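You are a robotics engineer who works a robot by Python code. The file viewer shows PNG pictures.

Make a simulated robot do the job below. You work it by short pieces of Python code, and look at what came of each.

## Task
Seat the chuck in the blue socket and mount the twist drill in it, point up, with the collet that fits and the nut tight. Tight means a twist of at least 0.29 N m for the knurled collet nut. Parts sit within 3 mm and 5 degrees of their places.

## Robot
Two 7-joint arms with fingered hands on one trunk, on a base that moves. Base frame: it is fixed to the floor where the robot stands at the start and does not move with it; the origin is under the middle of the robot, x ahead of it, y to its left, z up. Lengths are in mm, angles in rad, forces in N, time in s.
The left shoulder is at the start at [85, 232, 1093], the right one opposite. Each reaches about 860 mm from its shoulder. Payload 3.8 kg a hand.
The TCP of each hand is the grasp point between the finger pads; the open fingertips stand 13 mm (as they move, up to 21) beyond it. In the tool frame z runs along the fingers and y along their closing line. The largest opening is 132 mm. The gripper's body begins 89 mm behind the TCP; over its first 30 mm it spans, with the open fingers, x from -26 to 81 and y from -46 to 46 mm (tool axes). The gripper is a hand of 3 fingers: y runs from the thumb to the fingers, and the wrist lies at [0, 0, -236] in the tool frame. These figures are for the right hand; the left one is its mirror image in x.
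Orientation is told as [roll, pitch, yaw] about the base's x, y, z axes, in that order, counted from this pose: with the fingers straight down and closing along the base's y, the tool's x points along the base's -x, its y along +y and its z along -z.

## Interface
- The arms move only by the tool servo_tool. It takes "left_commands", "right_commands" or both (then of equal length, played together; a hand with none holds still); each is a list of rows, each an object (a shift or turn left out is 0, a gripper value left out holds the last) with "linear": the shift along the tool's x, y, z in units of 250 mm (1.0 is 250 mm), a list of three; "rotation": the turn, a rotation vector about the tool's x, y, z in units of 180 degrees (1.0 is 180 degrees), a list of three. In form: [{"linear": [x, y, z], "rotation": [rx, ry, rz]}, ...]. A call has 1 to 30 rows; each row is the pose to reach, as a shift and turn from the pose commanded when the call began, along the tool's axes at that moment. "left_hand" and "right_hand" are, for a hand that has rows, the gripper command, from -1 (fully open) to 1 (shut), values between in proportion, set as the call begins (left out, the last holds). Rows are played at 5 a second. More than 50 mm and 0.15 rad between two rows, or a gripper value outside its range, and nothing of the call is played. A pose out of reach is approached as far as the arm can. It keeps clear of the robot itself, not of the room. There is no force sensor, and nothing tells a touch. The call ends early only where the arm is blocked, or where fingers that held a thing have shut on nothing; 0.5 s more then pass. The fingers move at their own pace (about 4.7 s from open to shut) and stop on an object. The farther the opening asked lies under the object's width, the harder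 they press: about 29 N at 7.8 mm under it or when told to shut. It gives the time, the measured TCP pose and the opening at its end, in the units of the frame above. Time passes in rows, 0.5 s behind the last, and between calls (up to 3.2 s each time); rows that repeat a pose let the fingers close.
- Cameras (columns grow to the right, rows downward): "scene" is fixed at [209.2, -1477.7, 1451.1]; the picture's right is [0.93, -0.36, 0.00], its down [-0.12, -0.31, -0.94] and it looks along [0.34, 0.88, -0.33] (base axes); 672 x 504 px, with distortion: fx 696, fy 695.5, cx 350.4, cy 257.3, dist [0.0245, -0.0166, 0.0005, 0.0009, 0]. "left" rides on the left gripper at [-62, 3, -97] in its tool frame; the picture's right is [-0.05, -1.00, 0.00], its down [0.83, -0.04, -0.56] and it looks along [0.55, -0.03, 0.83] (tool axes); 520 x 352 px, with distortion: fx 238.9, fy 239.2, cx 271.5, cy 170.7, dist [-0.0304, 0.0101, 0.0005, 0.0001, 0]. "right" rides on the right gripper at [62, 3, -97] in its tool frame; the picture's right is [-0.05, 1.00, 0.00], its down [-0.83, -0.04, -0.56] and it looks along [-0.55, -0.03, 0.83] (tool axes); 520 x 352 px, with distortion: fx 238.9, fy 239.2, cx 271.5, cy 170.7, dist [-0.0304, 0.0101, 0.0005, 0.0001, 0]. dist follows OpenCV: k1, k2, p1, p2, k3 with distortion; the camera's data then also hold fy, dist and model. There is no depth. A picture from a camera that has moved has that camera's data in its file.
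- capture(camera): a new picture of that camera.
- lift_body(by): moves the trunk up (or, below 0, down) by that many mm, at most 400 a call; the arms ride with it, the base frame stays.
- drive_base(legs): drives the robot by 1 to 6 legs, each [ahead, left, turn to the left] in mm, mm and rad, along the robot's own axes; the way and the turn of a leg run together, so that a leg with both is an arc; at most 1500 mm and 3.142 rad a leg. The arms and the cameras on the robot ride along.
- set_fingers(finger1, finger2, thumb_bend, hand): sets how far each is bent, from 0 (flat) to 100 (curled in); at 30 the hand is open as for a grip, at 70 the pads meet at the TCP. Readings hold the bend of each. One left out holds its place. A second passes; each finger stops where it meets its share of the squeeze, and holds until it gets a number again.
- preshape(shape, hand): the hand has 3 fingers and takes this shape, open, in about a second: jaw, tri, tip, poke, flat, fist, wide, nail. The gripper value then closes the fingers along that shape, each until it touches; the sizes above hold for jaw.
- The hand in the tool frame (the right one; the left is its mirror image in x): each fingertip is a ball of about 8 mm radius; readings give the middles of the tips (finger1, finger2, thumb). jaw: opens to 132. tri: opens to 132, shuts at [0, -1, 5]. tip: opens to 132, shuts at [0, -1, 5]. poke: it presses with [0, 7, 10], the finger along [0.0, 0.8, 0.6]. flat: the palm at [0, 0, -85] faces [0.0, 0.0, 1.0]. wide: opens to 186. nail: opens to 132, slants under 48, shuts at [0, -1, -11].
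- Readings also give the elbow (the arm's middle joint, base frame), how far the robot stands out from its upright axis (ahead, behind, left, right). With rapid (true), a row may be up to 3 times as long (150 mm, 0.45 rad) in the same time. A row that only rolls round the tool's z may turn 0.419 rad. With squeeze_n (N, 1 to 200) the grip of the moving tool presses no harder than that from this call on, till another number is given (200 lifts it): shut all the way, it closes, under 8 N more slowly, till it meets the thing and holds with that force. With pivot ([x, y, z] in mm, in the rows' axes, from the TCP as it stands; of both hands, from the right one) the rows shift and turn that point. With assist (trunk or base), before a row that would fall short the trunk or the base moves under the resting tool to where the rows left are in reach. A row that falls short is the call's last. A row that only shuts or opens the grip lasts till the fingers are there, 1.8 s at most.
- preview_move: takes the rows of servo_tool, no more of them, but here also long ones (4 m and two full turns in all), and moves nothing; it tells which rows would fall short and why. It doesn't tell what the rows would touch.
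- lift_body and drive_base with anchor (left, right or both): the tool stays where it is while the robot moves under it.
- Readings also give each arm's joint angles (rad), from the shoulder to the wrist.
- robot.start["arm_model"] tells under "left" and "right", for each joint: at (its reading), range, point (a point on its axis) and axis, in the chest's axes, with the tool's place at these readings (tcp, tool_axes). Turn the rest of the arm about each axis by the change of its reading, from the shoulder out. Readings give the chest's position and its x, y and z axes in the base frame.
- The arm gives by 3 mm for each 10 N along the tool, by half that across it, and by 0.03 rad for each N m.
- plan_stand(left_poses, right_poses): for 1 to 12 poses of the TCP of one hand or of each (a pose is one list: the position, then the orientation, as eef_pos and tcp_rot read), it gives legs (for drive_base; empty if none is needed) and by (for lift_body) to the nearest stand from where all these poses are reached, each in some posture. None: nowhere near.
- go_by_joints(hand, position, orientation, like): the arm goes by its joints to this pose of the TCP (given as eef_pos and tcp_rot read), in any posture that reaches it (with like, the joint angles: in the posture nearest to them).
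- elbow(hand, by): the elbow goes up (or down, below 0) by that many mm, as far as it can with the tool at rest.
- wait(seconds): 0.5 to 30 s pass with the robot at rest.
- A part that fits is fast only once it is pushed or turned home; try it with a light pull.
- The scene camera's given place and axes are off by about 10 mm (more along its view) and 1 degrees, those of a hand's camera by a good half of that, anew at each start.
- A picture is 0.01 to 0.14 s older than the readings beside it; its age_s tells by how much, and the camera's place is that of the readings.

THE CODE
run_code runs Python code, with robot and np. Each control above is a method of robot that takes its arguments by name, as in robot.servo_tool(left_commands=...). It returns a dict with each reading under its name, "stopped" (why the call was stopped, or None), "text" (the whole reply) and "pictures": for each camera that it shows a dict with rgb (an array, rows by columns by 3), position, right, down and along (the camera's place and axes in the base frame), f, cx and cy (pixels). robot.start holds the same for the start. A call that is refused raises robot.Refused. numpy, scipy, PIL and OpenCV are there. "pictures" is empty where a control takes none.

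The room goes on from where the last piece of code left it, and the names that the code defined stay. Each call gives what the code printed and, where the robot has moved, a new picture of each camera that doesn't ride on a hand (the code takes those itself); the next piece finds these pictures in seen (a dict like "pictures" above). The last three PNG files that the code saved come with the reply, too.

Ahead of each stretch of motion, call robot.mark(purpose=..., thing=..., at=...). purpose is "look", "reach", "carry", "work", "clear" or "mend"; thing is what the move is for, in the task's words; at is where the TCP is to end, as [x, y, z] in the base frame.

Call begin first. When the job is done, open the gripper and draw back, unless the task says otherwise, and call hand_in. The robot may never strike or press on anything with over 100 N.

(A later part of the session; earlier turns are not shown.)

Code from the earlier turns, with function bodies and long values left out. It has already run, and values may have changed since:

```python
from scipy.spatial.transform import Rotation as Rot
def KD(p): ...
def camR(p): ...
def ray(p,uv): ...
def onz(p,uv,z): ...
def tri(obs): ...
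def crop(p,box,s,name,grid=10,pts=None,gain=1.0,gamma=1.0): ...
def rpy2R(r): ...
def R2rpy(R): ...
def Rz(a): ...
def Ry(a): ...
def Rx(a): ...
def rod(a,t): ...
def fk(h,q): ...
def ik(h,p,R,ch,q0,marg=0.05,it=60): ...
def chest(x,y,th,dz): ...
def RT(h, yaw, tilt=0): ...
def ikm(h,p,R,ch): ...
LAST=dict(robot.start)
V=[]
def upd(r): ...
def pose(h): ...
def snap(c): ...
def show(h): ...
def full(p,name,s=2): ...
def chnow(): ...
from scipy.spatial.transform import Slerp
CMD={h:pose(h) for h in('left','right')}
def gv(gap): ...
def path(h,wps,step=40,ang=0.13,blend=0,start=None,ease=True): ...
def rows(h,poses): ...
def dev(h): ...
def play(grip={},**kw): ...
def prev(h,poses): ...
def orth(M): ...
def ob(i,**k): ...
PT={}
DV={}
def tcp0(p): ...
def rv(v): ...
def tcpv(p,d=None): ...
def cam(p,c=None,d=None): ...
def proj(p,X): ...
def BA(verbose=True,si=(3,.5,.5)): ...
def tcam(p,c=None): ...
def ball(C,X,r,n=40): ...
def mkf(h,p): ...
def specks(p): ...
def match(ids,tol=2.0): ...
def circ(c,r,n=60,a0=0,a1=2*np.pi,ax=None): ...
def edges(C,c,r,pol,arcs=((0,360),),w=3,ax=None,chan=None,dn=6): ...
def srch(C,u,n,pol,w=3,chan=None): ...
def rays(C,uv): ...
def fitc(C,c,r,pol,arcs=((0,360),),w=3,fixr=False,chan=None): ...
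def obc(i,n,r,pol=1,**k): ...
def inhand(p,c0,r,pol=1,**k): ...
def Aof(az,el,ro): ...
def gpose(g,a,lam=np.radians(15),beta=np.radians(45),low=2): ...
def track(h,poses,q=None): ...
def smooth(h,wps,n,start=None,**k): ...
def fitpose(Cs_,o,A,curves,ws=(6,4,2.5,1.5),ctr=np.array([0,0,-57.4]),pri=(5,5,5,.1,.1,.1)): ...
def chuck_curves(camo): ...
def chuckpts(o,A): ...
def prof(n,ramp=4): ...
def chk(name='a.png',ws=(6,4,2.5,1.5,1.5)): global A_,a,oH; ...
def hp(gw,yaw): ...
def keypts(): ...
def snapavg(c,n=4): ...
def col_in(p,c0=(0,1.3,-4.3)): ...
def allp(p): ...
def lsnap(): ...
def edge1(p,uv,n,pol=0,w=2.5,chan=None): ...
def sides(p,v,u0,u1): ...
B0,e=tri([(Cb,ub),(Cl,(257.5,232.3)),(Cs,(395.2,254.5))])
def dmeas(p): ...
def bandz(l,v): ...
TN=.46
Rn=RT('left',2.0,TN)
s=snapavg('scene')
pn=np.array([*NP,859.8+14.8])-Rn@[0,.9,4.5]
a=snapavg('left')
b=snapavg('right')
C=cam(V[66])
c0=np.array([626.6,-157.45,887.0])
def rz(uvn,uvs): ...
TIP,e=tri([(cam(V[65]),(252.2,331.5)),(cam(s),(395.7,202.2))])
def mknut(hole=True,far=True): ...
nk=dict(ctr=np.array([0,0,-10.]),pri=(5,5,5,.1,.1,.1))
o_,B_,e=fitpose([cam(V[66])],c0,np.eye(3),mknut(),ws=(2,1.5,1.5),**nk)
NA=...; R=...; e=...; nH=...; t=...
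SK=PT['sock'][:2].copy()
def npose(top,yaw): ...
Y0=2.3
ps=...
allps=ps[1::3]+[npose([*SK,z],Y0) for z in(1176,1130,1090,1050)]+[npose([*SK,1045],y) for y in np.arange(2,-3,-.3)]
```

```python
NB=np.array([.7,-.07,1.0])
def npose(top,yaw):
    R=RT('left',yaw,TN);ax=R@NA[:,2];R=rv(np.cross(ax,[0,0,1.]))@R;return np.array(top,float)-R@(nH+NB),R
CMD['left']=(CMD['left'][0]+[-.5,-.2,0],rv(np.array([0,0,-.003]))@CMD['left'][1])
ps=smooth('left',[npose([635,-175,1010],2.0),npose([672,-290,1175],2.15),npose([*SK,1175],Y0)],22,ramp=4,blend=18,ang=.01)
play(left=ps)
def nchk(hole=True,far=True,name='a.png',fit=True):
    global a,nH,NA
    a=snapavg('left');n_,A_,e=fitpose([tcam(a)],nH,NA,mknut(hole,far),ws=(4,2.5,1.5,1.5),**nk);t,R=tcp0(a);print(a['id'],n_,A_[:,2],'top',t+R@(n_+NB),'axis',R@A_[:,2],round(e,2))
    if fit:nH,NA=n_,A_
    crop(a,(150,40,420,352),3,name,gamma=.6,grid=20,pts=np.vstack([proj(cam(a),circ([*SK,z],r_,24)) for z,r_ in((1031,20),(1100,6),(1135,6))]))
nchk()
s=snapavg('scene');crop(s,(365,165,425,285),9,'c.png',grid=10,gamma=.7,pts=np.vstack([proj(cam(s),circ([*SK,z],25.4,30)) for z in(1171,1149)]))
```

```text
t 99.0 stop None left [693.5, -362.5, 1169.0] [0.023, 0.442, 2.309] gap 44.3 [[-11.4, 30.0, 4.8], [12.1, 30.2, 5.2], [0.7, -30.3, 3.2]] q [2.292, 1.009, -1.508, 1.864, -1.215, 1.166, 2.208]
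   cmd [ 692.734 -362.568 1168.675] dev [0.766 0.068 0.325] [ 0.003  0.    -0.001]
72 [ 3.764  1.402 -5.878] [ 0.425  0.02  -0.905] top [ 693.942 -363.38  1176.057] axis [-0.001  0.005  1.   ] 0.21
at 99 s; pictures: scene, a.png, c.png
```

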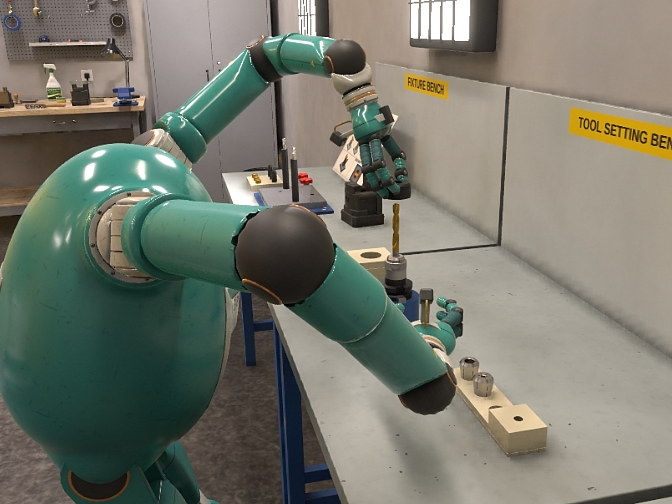

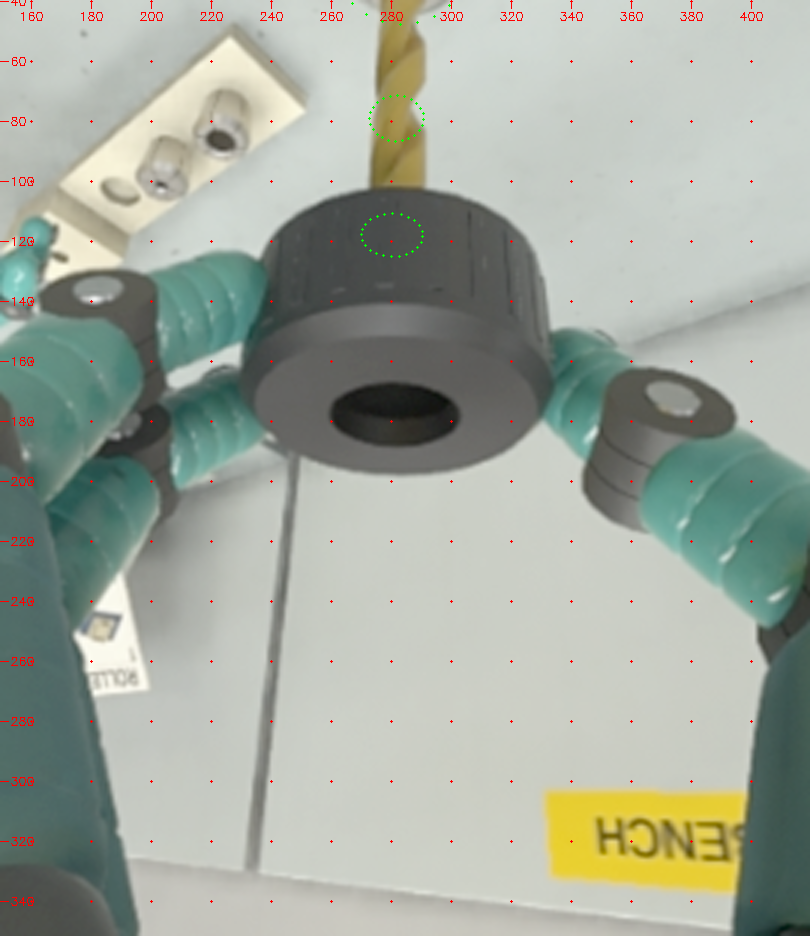

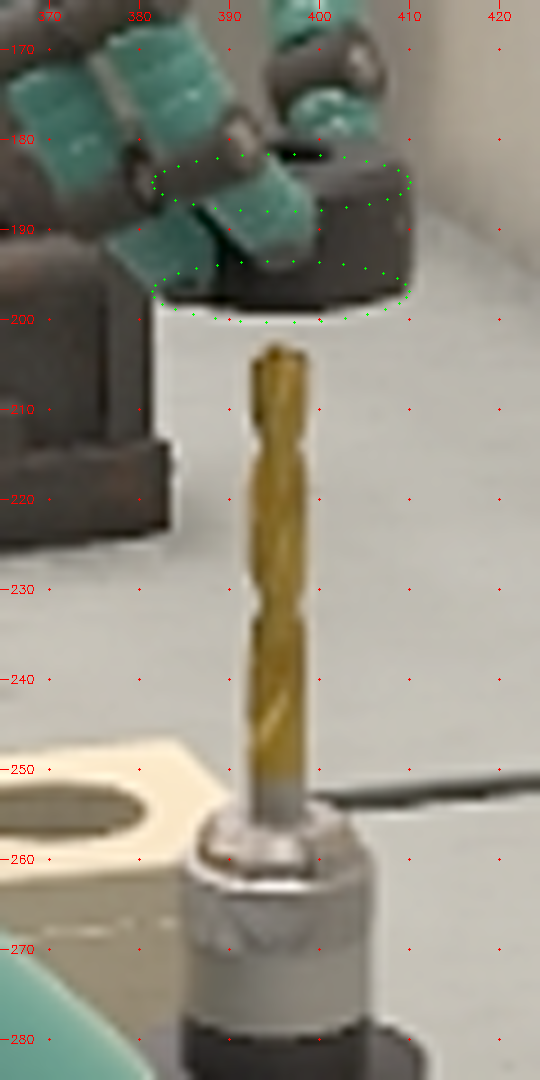

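```python
CMD['left']=(CMD['left'][0]+[.4,.6,.8],CMD['left'][1])
play(left=smooth('left',[npose([*SK,1060],Y0)],12,ramp=3))
nchk(hole=False)
def rsnap():
    b=snapavg('right');DV[b['id']]=DV[67];b['T0']=V[67]['T0'];return b
b=rsnap();crop(b,(190,0,290,100),10,'b.png',gamma=.7,pts=np.vstack([proj(cam(b),circ([*SK,z],25.4,30)) for z in(1056,1034)]))
s=snapavg('scene');crop(s,(365,165,425,285),9,'c.png',grid=10,gamma=.7,pts=np.vstack([proj(cam(s),circ([*SK,z],25.4,30)) for z in(1056,1034)]))
```

```text
t 101.7 stop None left [692.6, -363.3, 1052.7] [0.017, 0.437, 2.306] gap 44.3 [[-11.4, 30.0, 4.8], [12.1, 30.2, 5.2], [0.7, -30.3, 3.2]] q [2.155, 0.965, -1.648, 2.025, -1.487, 0.962, 2.389]
   cmd [ 692.642 -362.579 1053.663] dev [-0.042 -0.721 -0.963] [ 0.004 -0.002 -0.001]
74 [ 3.543  1.464 -6.405] [ 0.43   0.017 -0.903] top [ 692.364 -364.834 1059.825] axis [ 0.003 -0.006  1.   ] 0.16
at 102 s; pictures: scene, a.png, b.png, c.png
```

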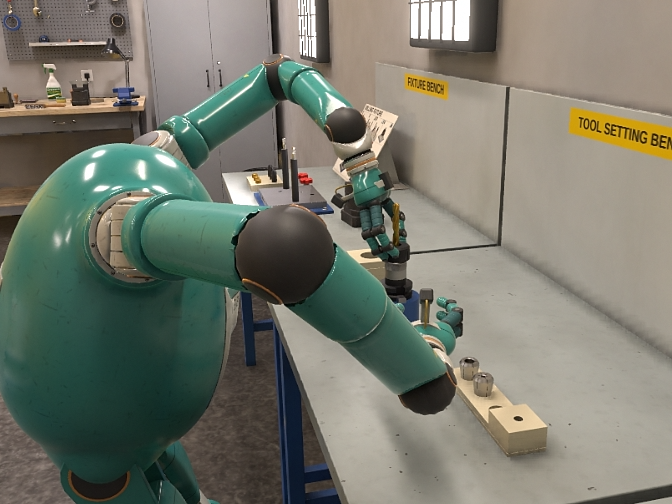

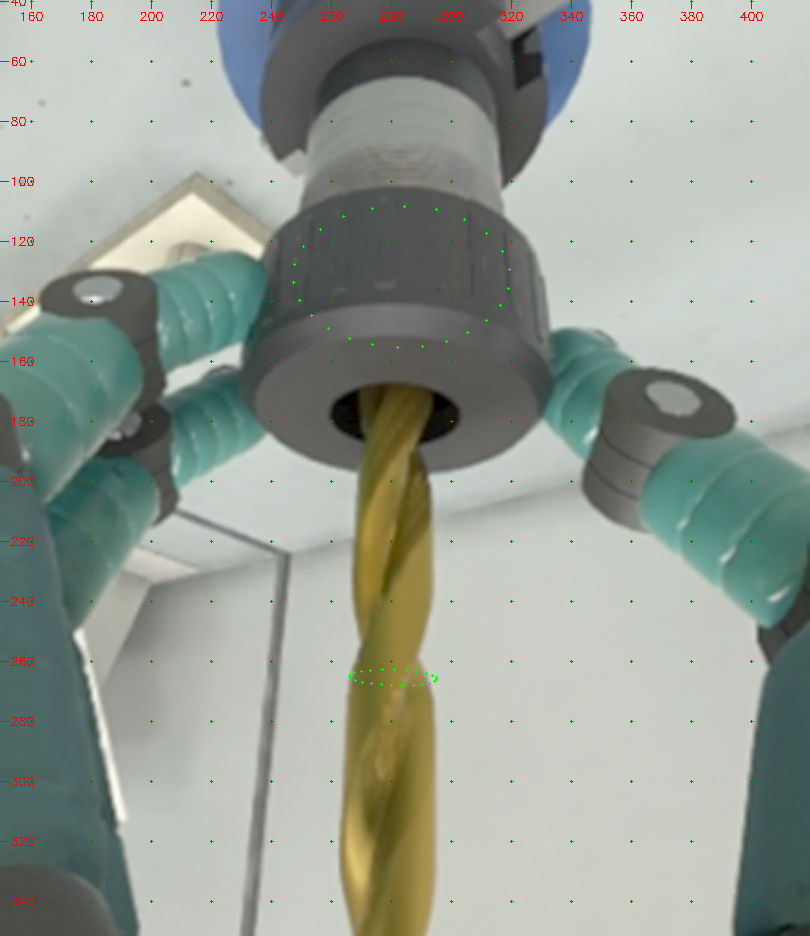

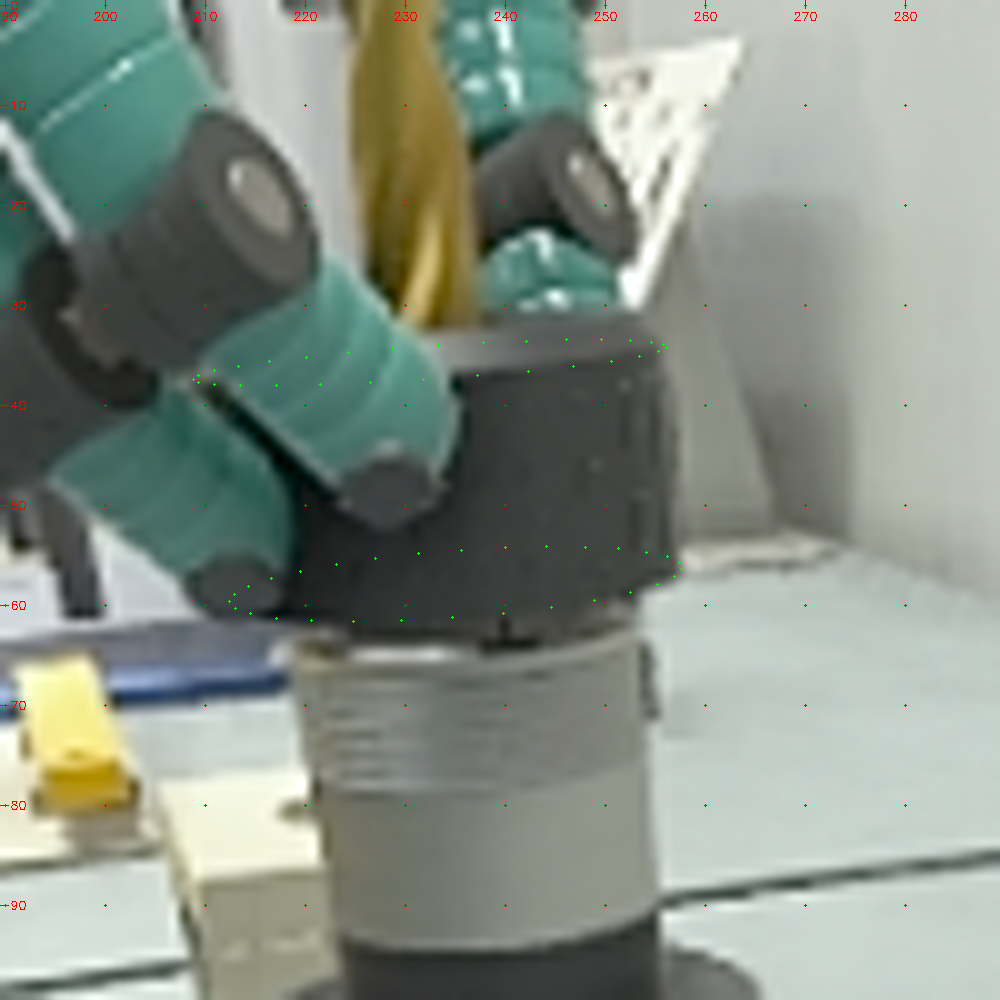

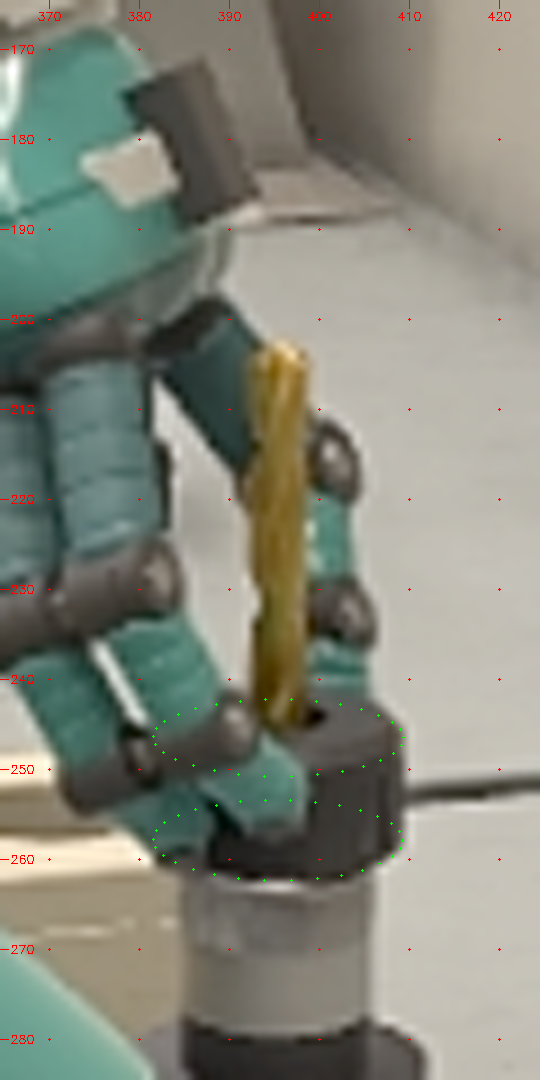

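```python
nH=np.array([3.75,1.42,-5.9]);p,R=CMD['left']
def nutz(b,v0):
    # height of the nut's lower edge from the right camera
    g=b['rgb'][:,234:240].astype(float).mean((1,2));d=np.diff(g);v=int(v0-4+np.argmax(d[int(v0-4):int(v0+5)]))+.5
    e=edge1(b,(236.5,v),(0,1),1,w=2);o,d=ray(cam(b),e);D=np.linalg.norm(SK-o[:2])-25.4;return round(e[1],2),round(o[2]+d[2]*D/np.linalg.norm(d[:2]),2)
play(left=smooth('left',[(p+[0.2,0,-8],R)],4,ramp=2))
nchk(hole=False,fit=False)
b=rsnap();crop(b,(190,0,290,100),10,'b.png',gamma=.7);print(nutz(b,66))
```

```text
t 102.8 stop None left [692.3, -362.8, 1045.6] [0.017, 0.437, 2.306] gap 44.1 [[-11.8, 28.8, 4.0], [12.1, 29.1, 5.6], [0.6, -31.4, 3.6]] q [2.143, 0.96, -1.655, 2.032, -1.511, 0.951, 2.403]
   cmd [ 692.842 -362.579 1045.663] dev [-0.542 -0.221 -0.063] [ 0.004 -0.002 -0.001]
77 [ 3.639  0.439 -6.408] [ 0.438  0.003 -0.899] top [ 693.692 -363.699 1052.654] axis [ 0.02  -0.003  1.   ] 0.14
(np.float64(69.8), np.float64(1025.51))
at 103 s; pictures: scene, a.png, b.png
```

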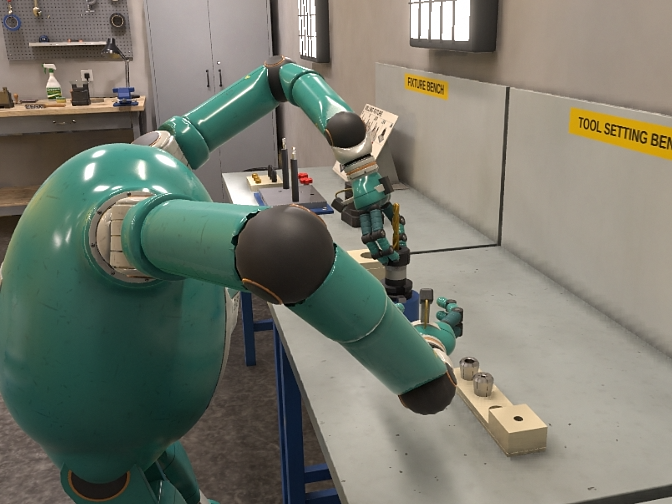

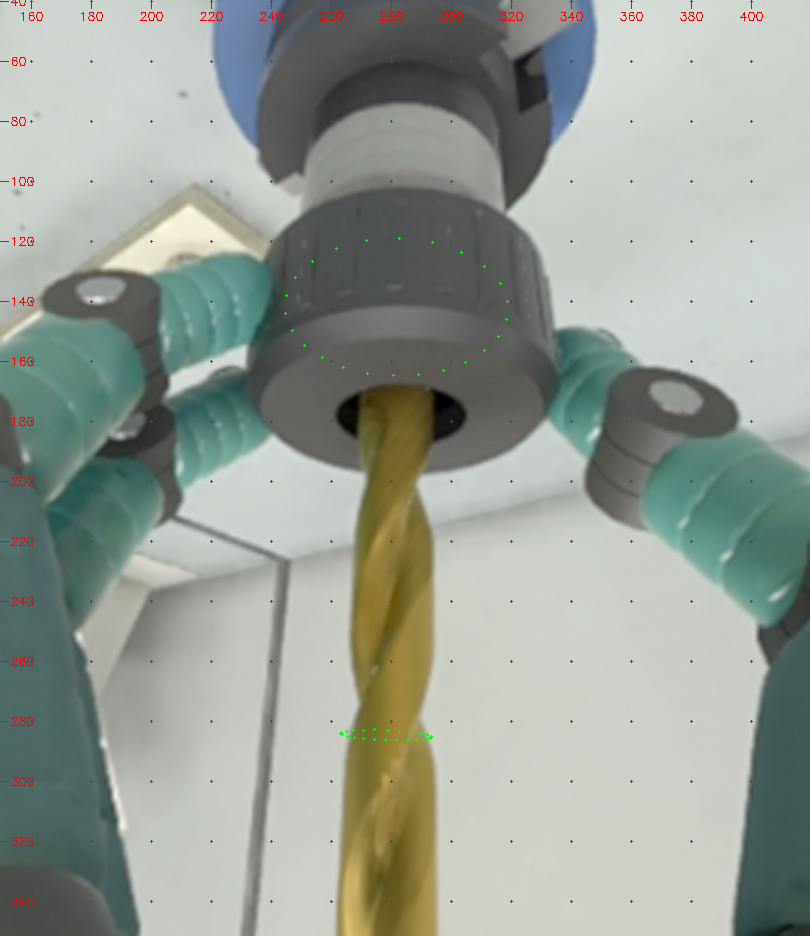

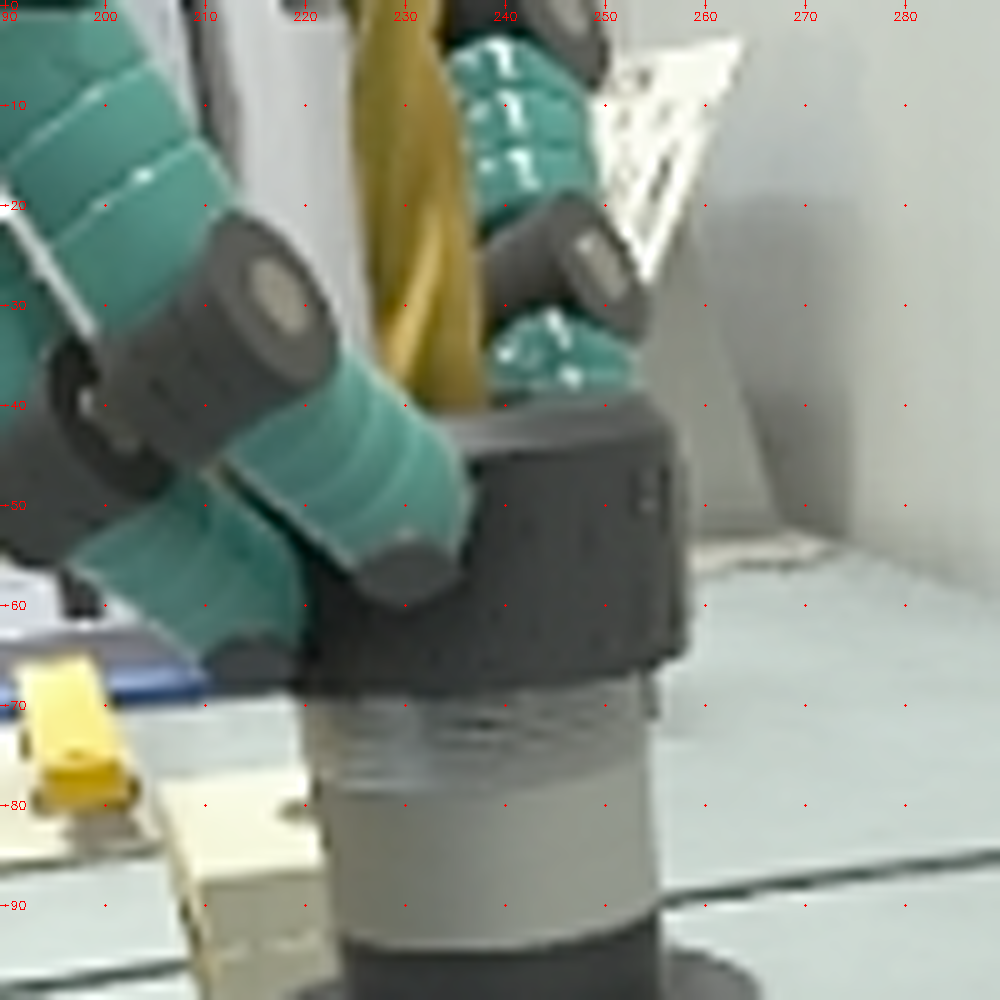

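```python
p,R=CMD['left']
play(left=smooth('left',[(p+[-.3,-.3,-6],R)],3,ramp=2))
nchk(hole=False,fit=False)
b=rsnap();crop(b,(190,0,290,100),10,'b.png',gamma=.7);print(nutz(b,72))
```

```text
t 103.6 stop None left [692.7, -364.0, 1042.6] [0.013, 0.442, 2.303] gap 44.5 [[-11.8, 28.8, 4.0], [12.1, 29.1, 5.6], [0.6, -31.4, 3.6]] q [2.14, 0.955, -1.658, 2.035, -1.527, 0.946, 2.416]
   cmd [ 692.542 -362.879 1039.663] dev [ 0.158 -1.121  2.937] [ 0.003 -0.008 -0.003]
79 [ 3.71   0.586 -6.69 ] [ 0.436  0.012 -0.9  ] top [ 693.698 -365.066 1049.986] axis [ 0.005 -0.007  1.   ] 0.15
(np.float64(72.47), np.float64(1022.84))
at 104 s; pictures: scene, a.png, b.png
```

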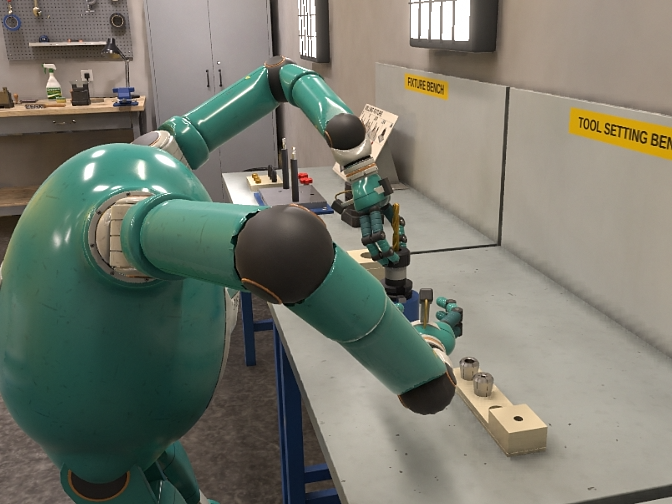

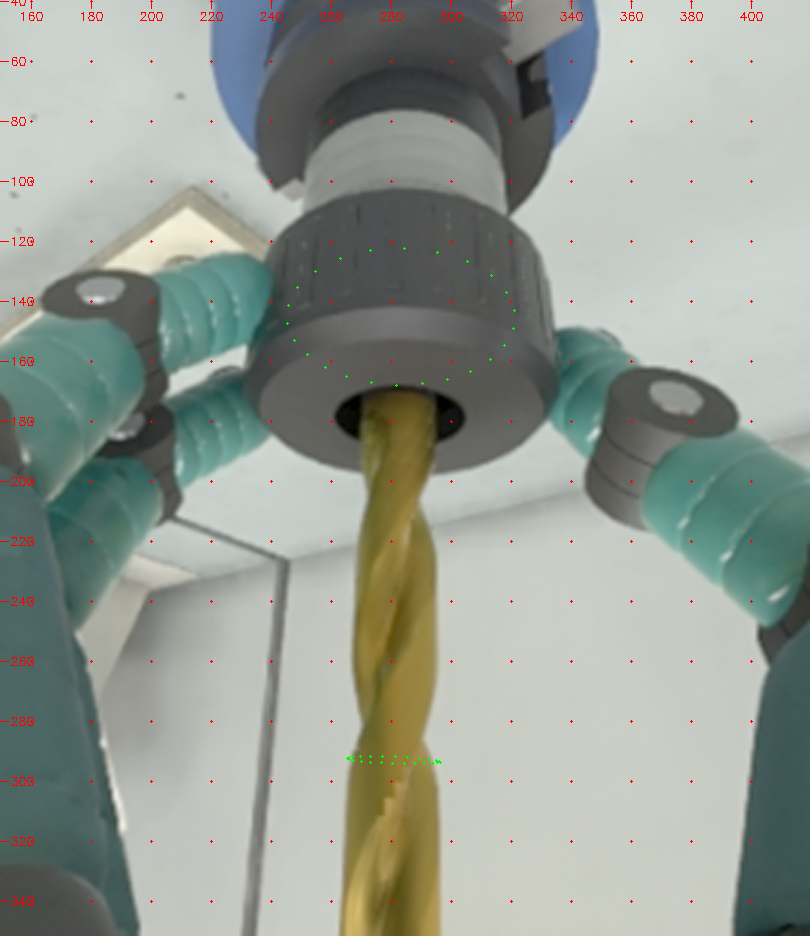

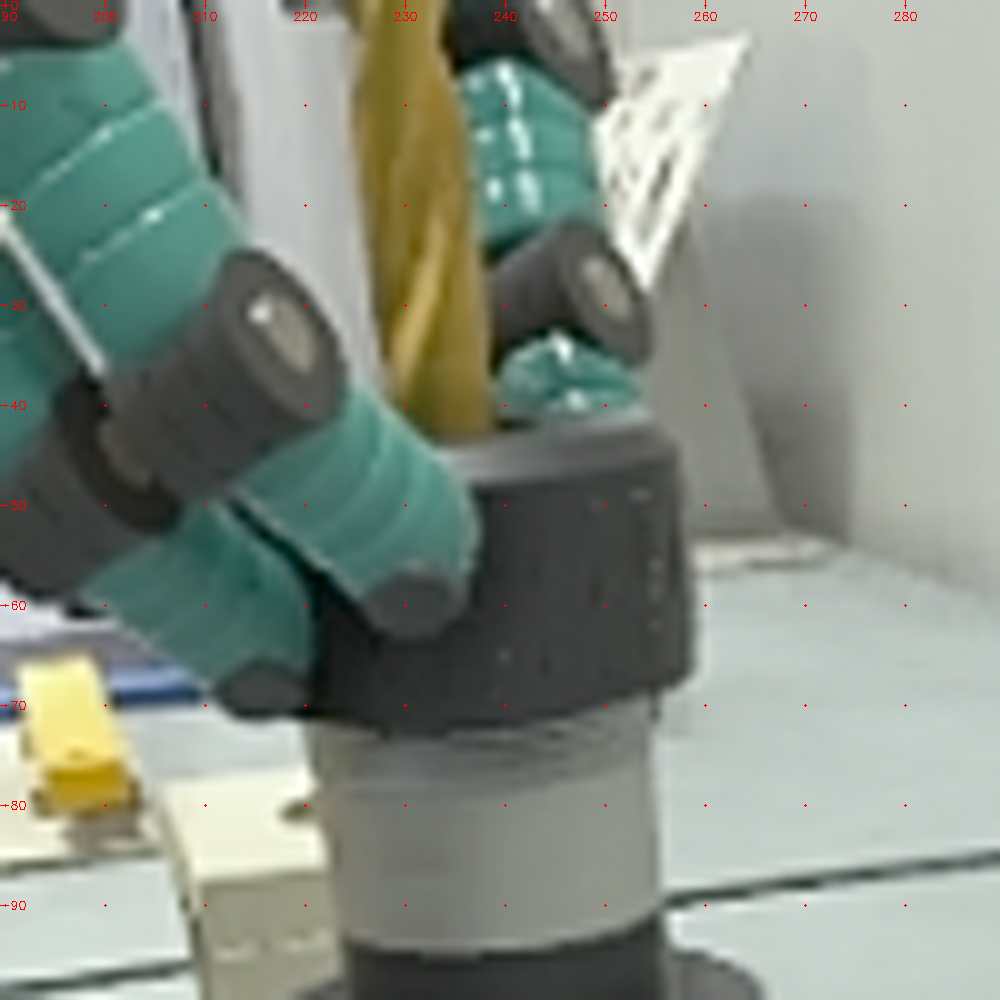

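```python
def rows(h,poses):
    p0,R=CMD[h];out=[];last=np.zeros(3)
    for p,Q in poses:
        v=Rot.from_matrix(R.T@Q).as_rotvec();n=np.linalg.norm(v)
        if n>1e-6:
            v2=v/n*(n-2*np.pi)
            if np.linalg.norm(v2-last)<np.linalg.norm(v-last):v=v2
        last=v;out.append(dict(linear=(R.T@(p-p0)/250).tolist(),rotation=(v/np.pi).tolist()))
    return out
p,R=CMD['left'];PH=np.array([4.4,.6,-5.2]);print(p+R@PH,SK);RB=Rz(-Y0)@R;YAW=Y0;ZT=(p+R@PH)[2]
def cpose(y,z,ph=None): R=Rz(y)@RB;return np.array([*SK,z])-R@(PH if ph is None else ph),R
def stroke(y1,z1,rate=.145,ramp=2):
    n=int(np.ceil(abs(y1-YAW)/rate))+ramp-1
    return [cpose(YAW+f*(y1-YAW),ZT+f*(z1-ZT)) for f in prof(n,ramp)]
def turn(y1,z1,**k):
    global YAW,ZT
    ps=stroke(y1,z1,k.pop('rate',.145),k.pop('ramp',2))
    if not prev('left',ps).startswith('every'):return None
    r=play(left=ps,**k);YAW,ZT=y1,z1;return r
def look(v0=73):
    global a,b
    a=snapavg('left');t,R=tcp0(a);print(a['id'],'dev2',t-CMD['left'][0],Rot.from_matrix(R@CMD['left'][1].T).as_rotvec())
    crop(a,(170,40,400,260),5,'a.png',gamma=.7,gain=1.3,grid=20);b=rsnap();crop(b,(190,0,290,130),8,'b.png',gamma=.7);print(nutz(b,v0))
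prev('left',stroke(-2.6,ZT,.3))
robot.mark(purpose='work',thing='collet nut',at=cpose(0,ZT)[0].tolist())
turn(0.9,ZT+.3);look()
```

```text
[ 693.375 -364.517 1046.25 ] [ 693.056 -364.853]
every row is in reach
left fingertips at the last pose, as now bent (base frame): [[699.0, -396.0, 1031.0], [717.0, -384.0, 1040.0], [677.0, -339.0, 1035.0]]
every row is in reach
left fingertips at the last pose, as now bent (base frame): [[677.0, -339.0, 1031.0], [664.0, -357.0, 1040.0], [718.0, -385.0, 1035.0]]
t 106.3 stop None left [693.8, -363.0, 1041.8] [0.017, 0.445, 0.911] gap 44.5 [[-11.8, 28.8, 4.0], [12.1, 29.1, 5.6], [0.3, -29.7, 4.9]] q [1.838, 0.82, -1.351, 1.504, -0.979, 1.368, 0.49]
   cmd [ 694.528 -363.754 1039.963] dev [-0.728  0.754  1.837] [-0.008  0.001  0.004]
81 dev2 [-0.342  0.661  2.15 ] [-0.008  0.     0.004]
(np.float64(73.13), np.float64(1022.17))
at 106 s; pictures: scene, a.png, b.png
```

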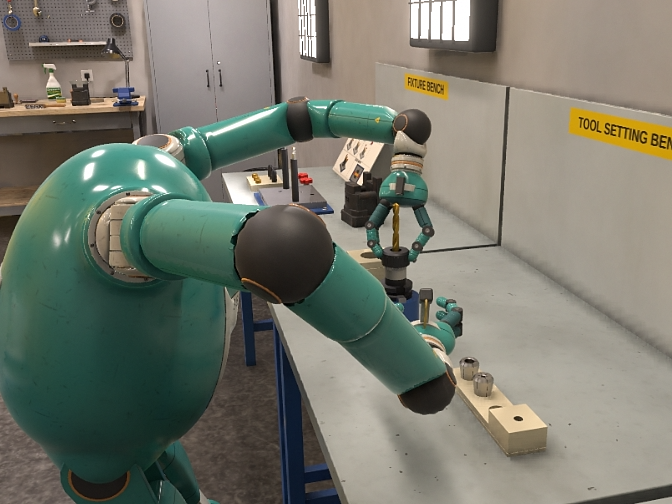

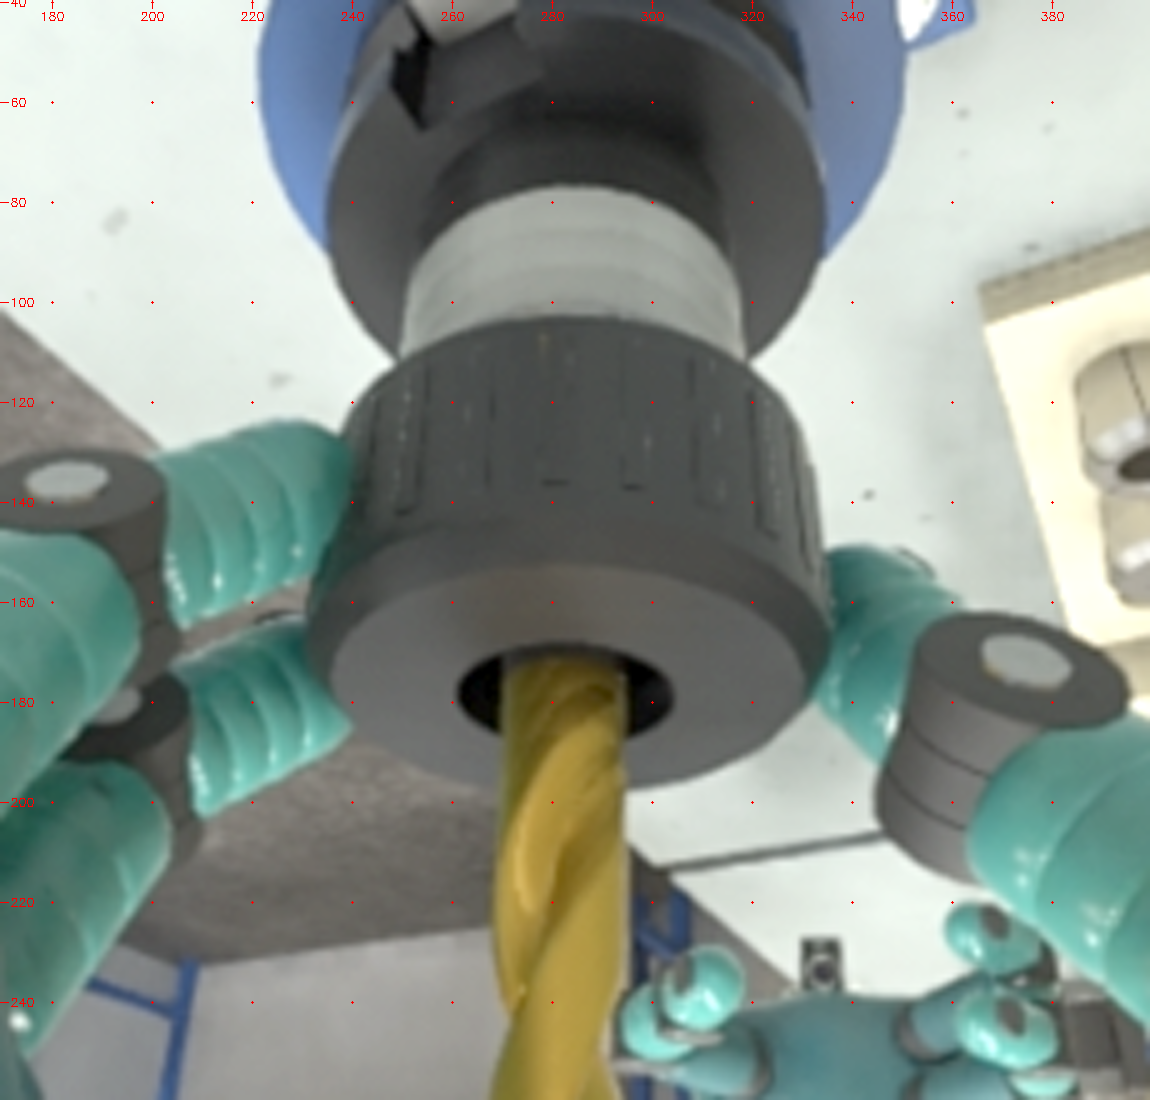

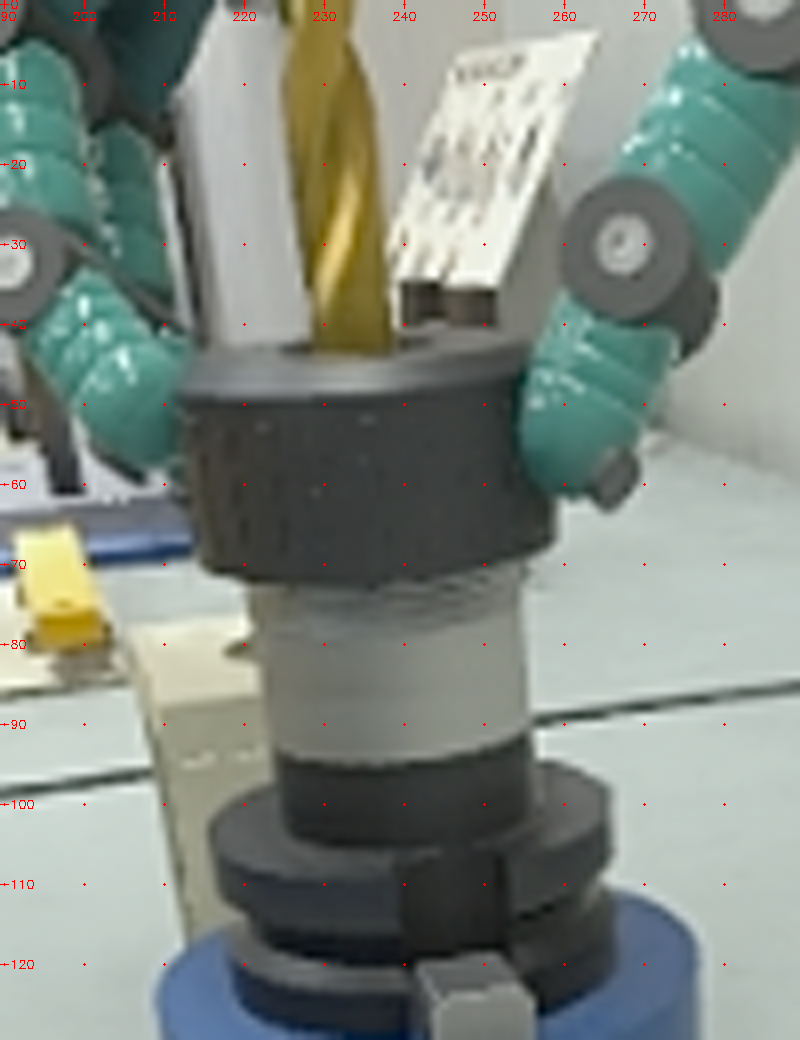

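```python
turn(-0.85,ZT-.3)
if abs(dev('left')[1][2])<.012 and not LAST['stopped']:
    look();turn(-2.6,ZT-.3)
look()
```

```text
every row is in reach
left fingertips at the last pose, as now bent (base frame): [[722.0, -355.0, 1031.0], [707.0, -338.0, 1040.0], [670.0, -386.0, 1035.0]]
t 109.3 stop None left [694.1, -365.3, 1041.6] [0.014, 0.441, -0.837] gap 44.5 [[-11.8, 28.8, 4.0], [12.1, 29.1, 5.6], [0.1, -30.3, 3.7]] q [2.073, 0.346, -1.616, 0.995, -1.021, 1.888, -1.26]
   cmd [ 693.874 -366.498 1039.663] dev [0.226 1.198 1.937] [-0.003  0.007  0.007]
83 dev2 [-0.631  0.402  2.121] [-0.001  0.007  0.006]
(np.float64(72.83), np.float64(1022.47))
every row is in reach
left fingertips at the last pose, as now bent (base frame): [[699.0, -396.0, 1030.0], [717.0, -384.0, 1040.0], [677.0, -339.0, 1034.0]]
t 112.5 stop None left [691.4, -365.4, 1040.7] [0.013, 0.443, -2.586] gap 44.1 [[-11.8, 28.8, 4.0], [12.1, 29.1, 5.6], [0.1, -30.3, 3.7]] q [2.176, 0.562, -1.599, 1.754, -1.51, 1.552, -2.442]
   cmd [ 691.292 -365.366 1039.363] dev [ 0.108 -0.034  1.337] [0.009 0.    0.008]
85 dev2 [0.484 0.295 1.893] [0.009 0.    0.008]
(np.float64(73.73), np.float64(1021.57))
at 113 s; pictures: scene, a.png, b.png
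```

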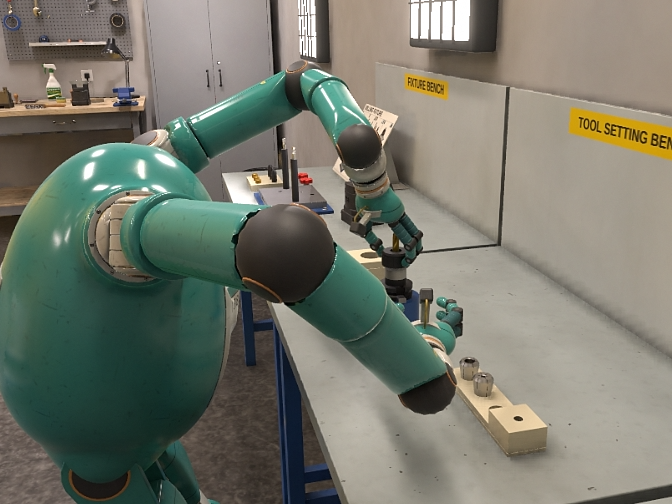

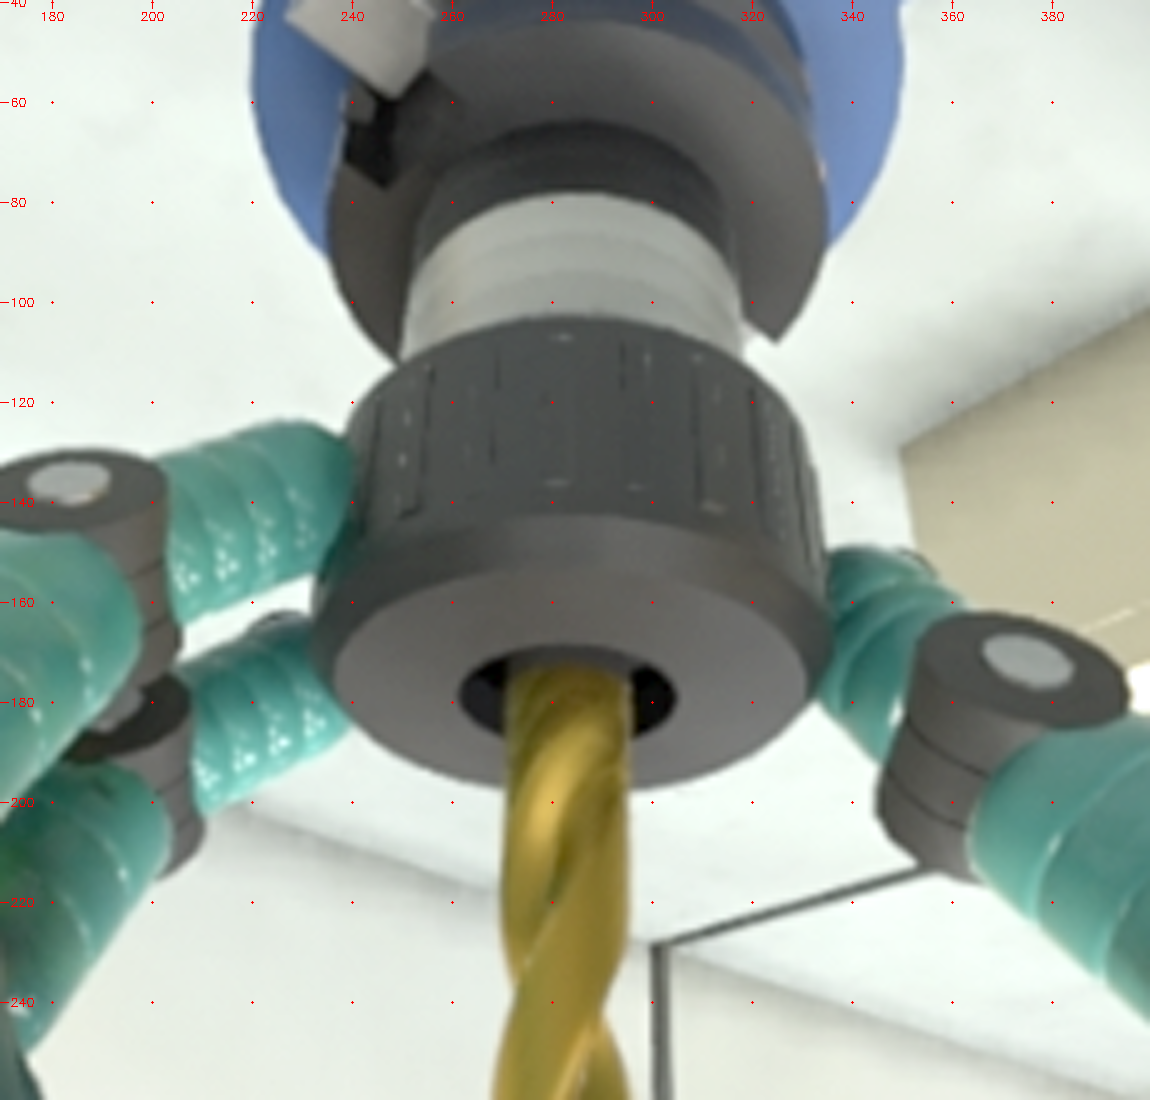

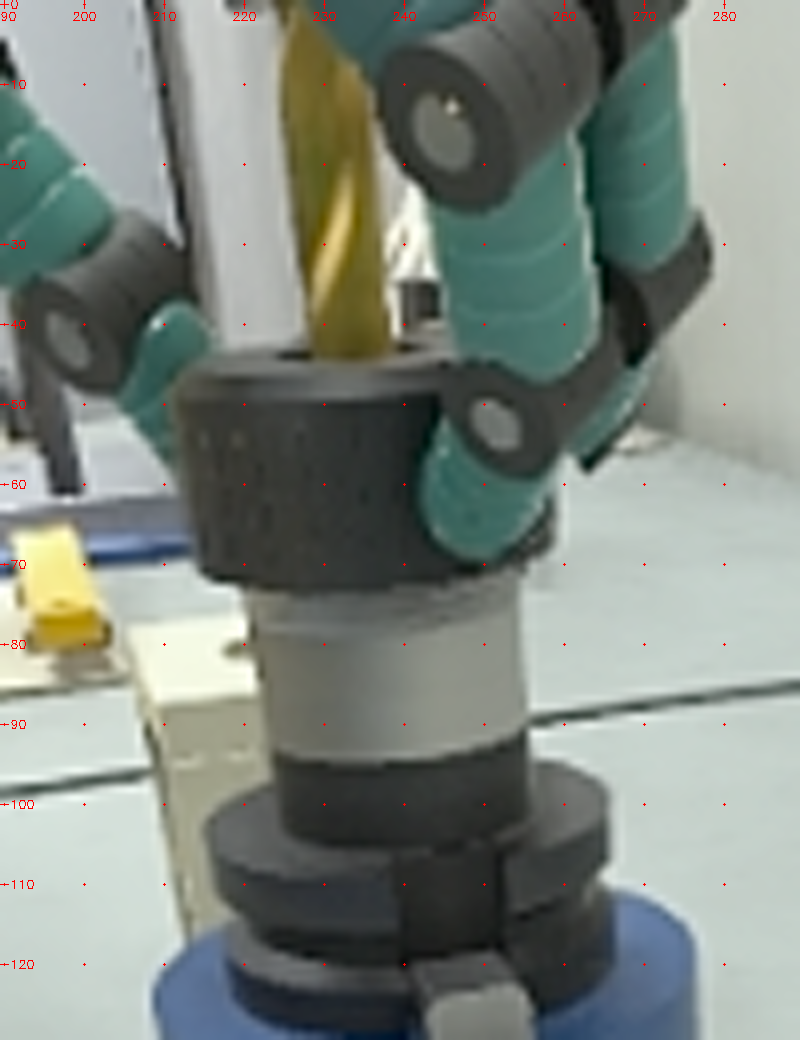

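```python
RB0,PH0=RB,PH
def rewind(z1,tilt=.52,y1=2.3):
    global RB,PH,YAW,ZT
    RB1=RT('left',0,tilt);PH1=np.array([0,.7,4.5])+13.5*np.array([np.sin(tilt),0,-np.cos(tilt)]);sl=Slerp([0,1],Rot.from_matrix([RB,RB1]))
    ps=[CMD['left']]*2
    for f in prof(int(np.ceil((y1-YAW)/.205))+3,4):
        g=min(1,2*f);R=Rz(YAW+f*(y1-YAW))@sl(g).as_matrix();ps.append((np.array([*SK,ZT+g*(z1-ZT)])-R@(PH+g*(PH1-PH)),R))
    print(len(ps))
    if not prev('left',ps).startswith('every'):return None
    r=play(left=ps,grip={'left':gv(66)},rapid=True);RB,PH,YAW,ZT=RB1,PH1,y1,z1;return r
rewind(1047.8);look()
s=snap('scene');crop(s,(365,165,425,305),8,'c.png',grid=10,gamma=.7)
```

```text
29
every row is in reach
left fingertips at the last pose, as now bent (base frame): [[665.0, -376.0, 1028.0], [679.0, -392.0, 1039.0], [716.0, -344.0, 1034.0]]
t 119.5 stop None left [692.6, -362.5, 1037.6] [0.001, 0.521, 2.308] gap 65.8 [[-11.3, 39.9, 5.3], [11.0, 41.1, 5.1], [0.0, -43.1, 3.8]] q [2.826, 0.55, -2.573, 2.089, -0.382, 0.089, 1.616]
   cmd [ 692.088 -362.719 1038.205] dev [ 0.512  0.219 -0.605] [-0.001 -0.     0.008]
87 dev2 [0.186 0.199 0.202] [-0.002 -0.001  0.007]
(np.float64(74.35), np.float64(1020.99))
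at 120 s; pictures: scene, a.png, b.png, c.png
```

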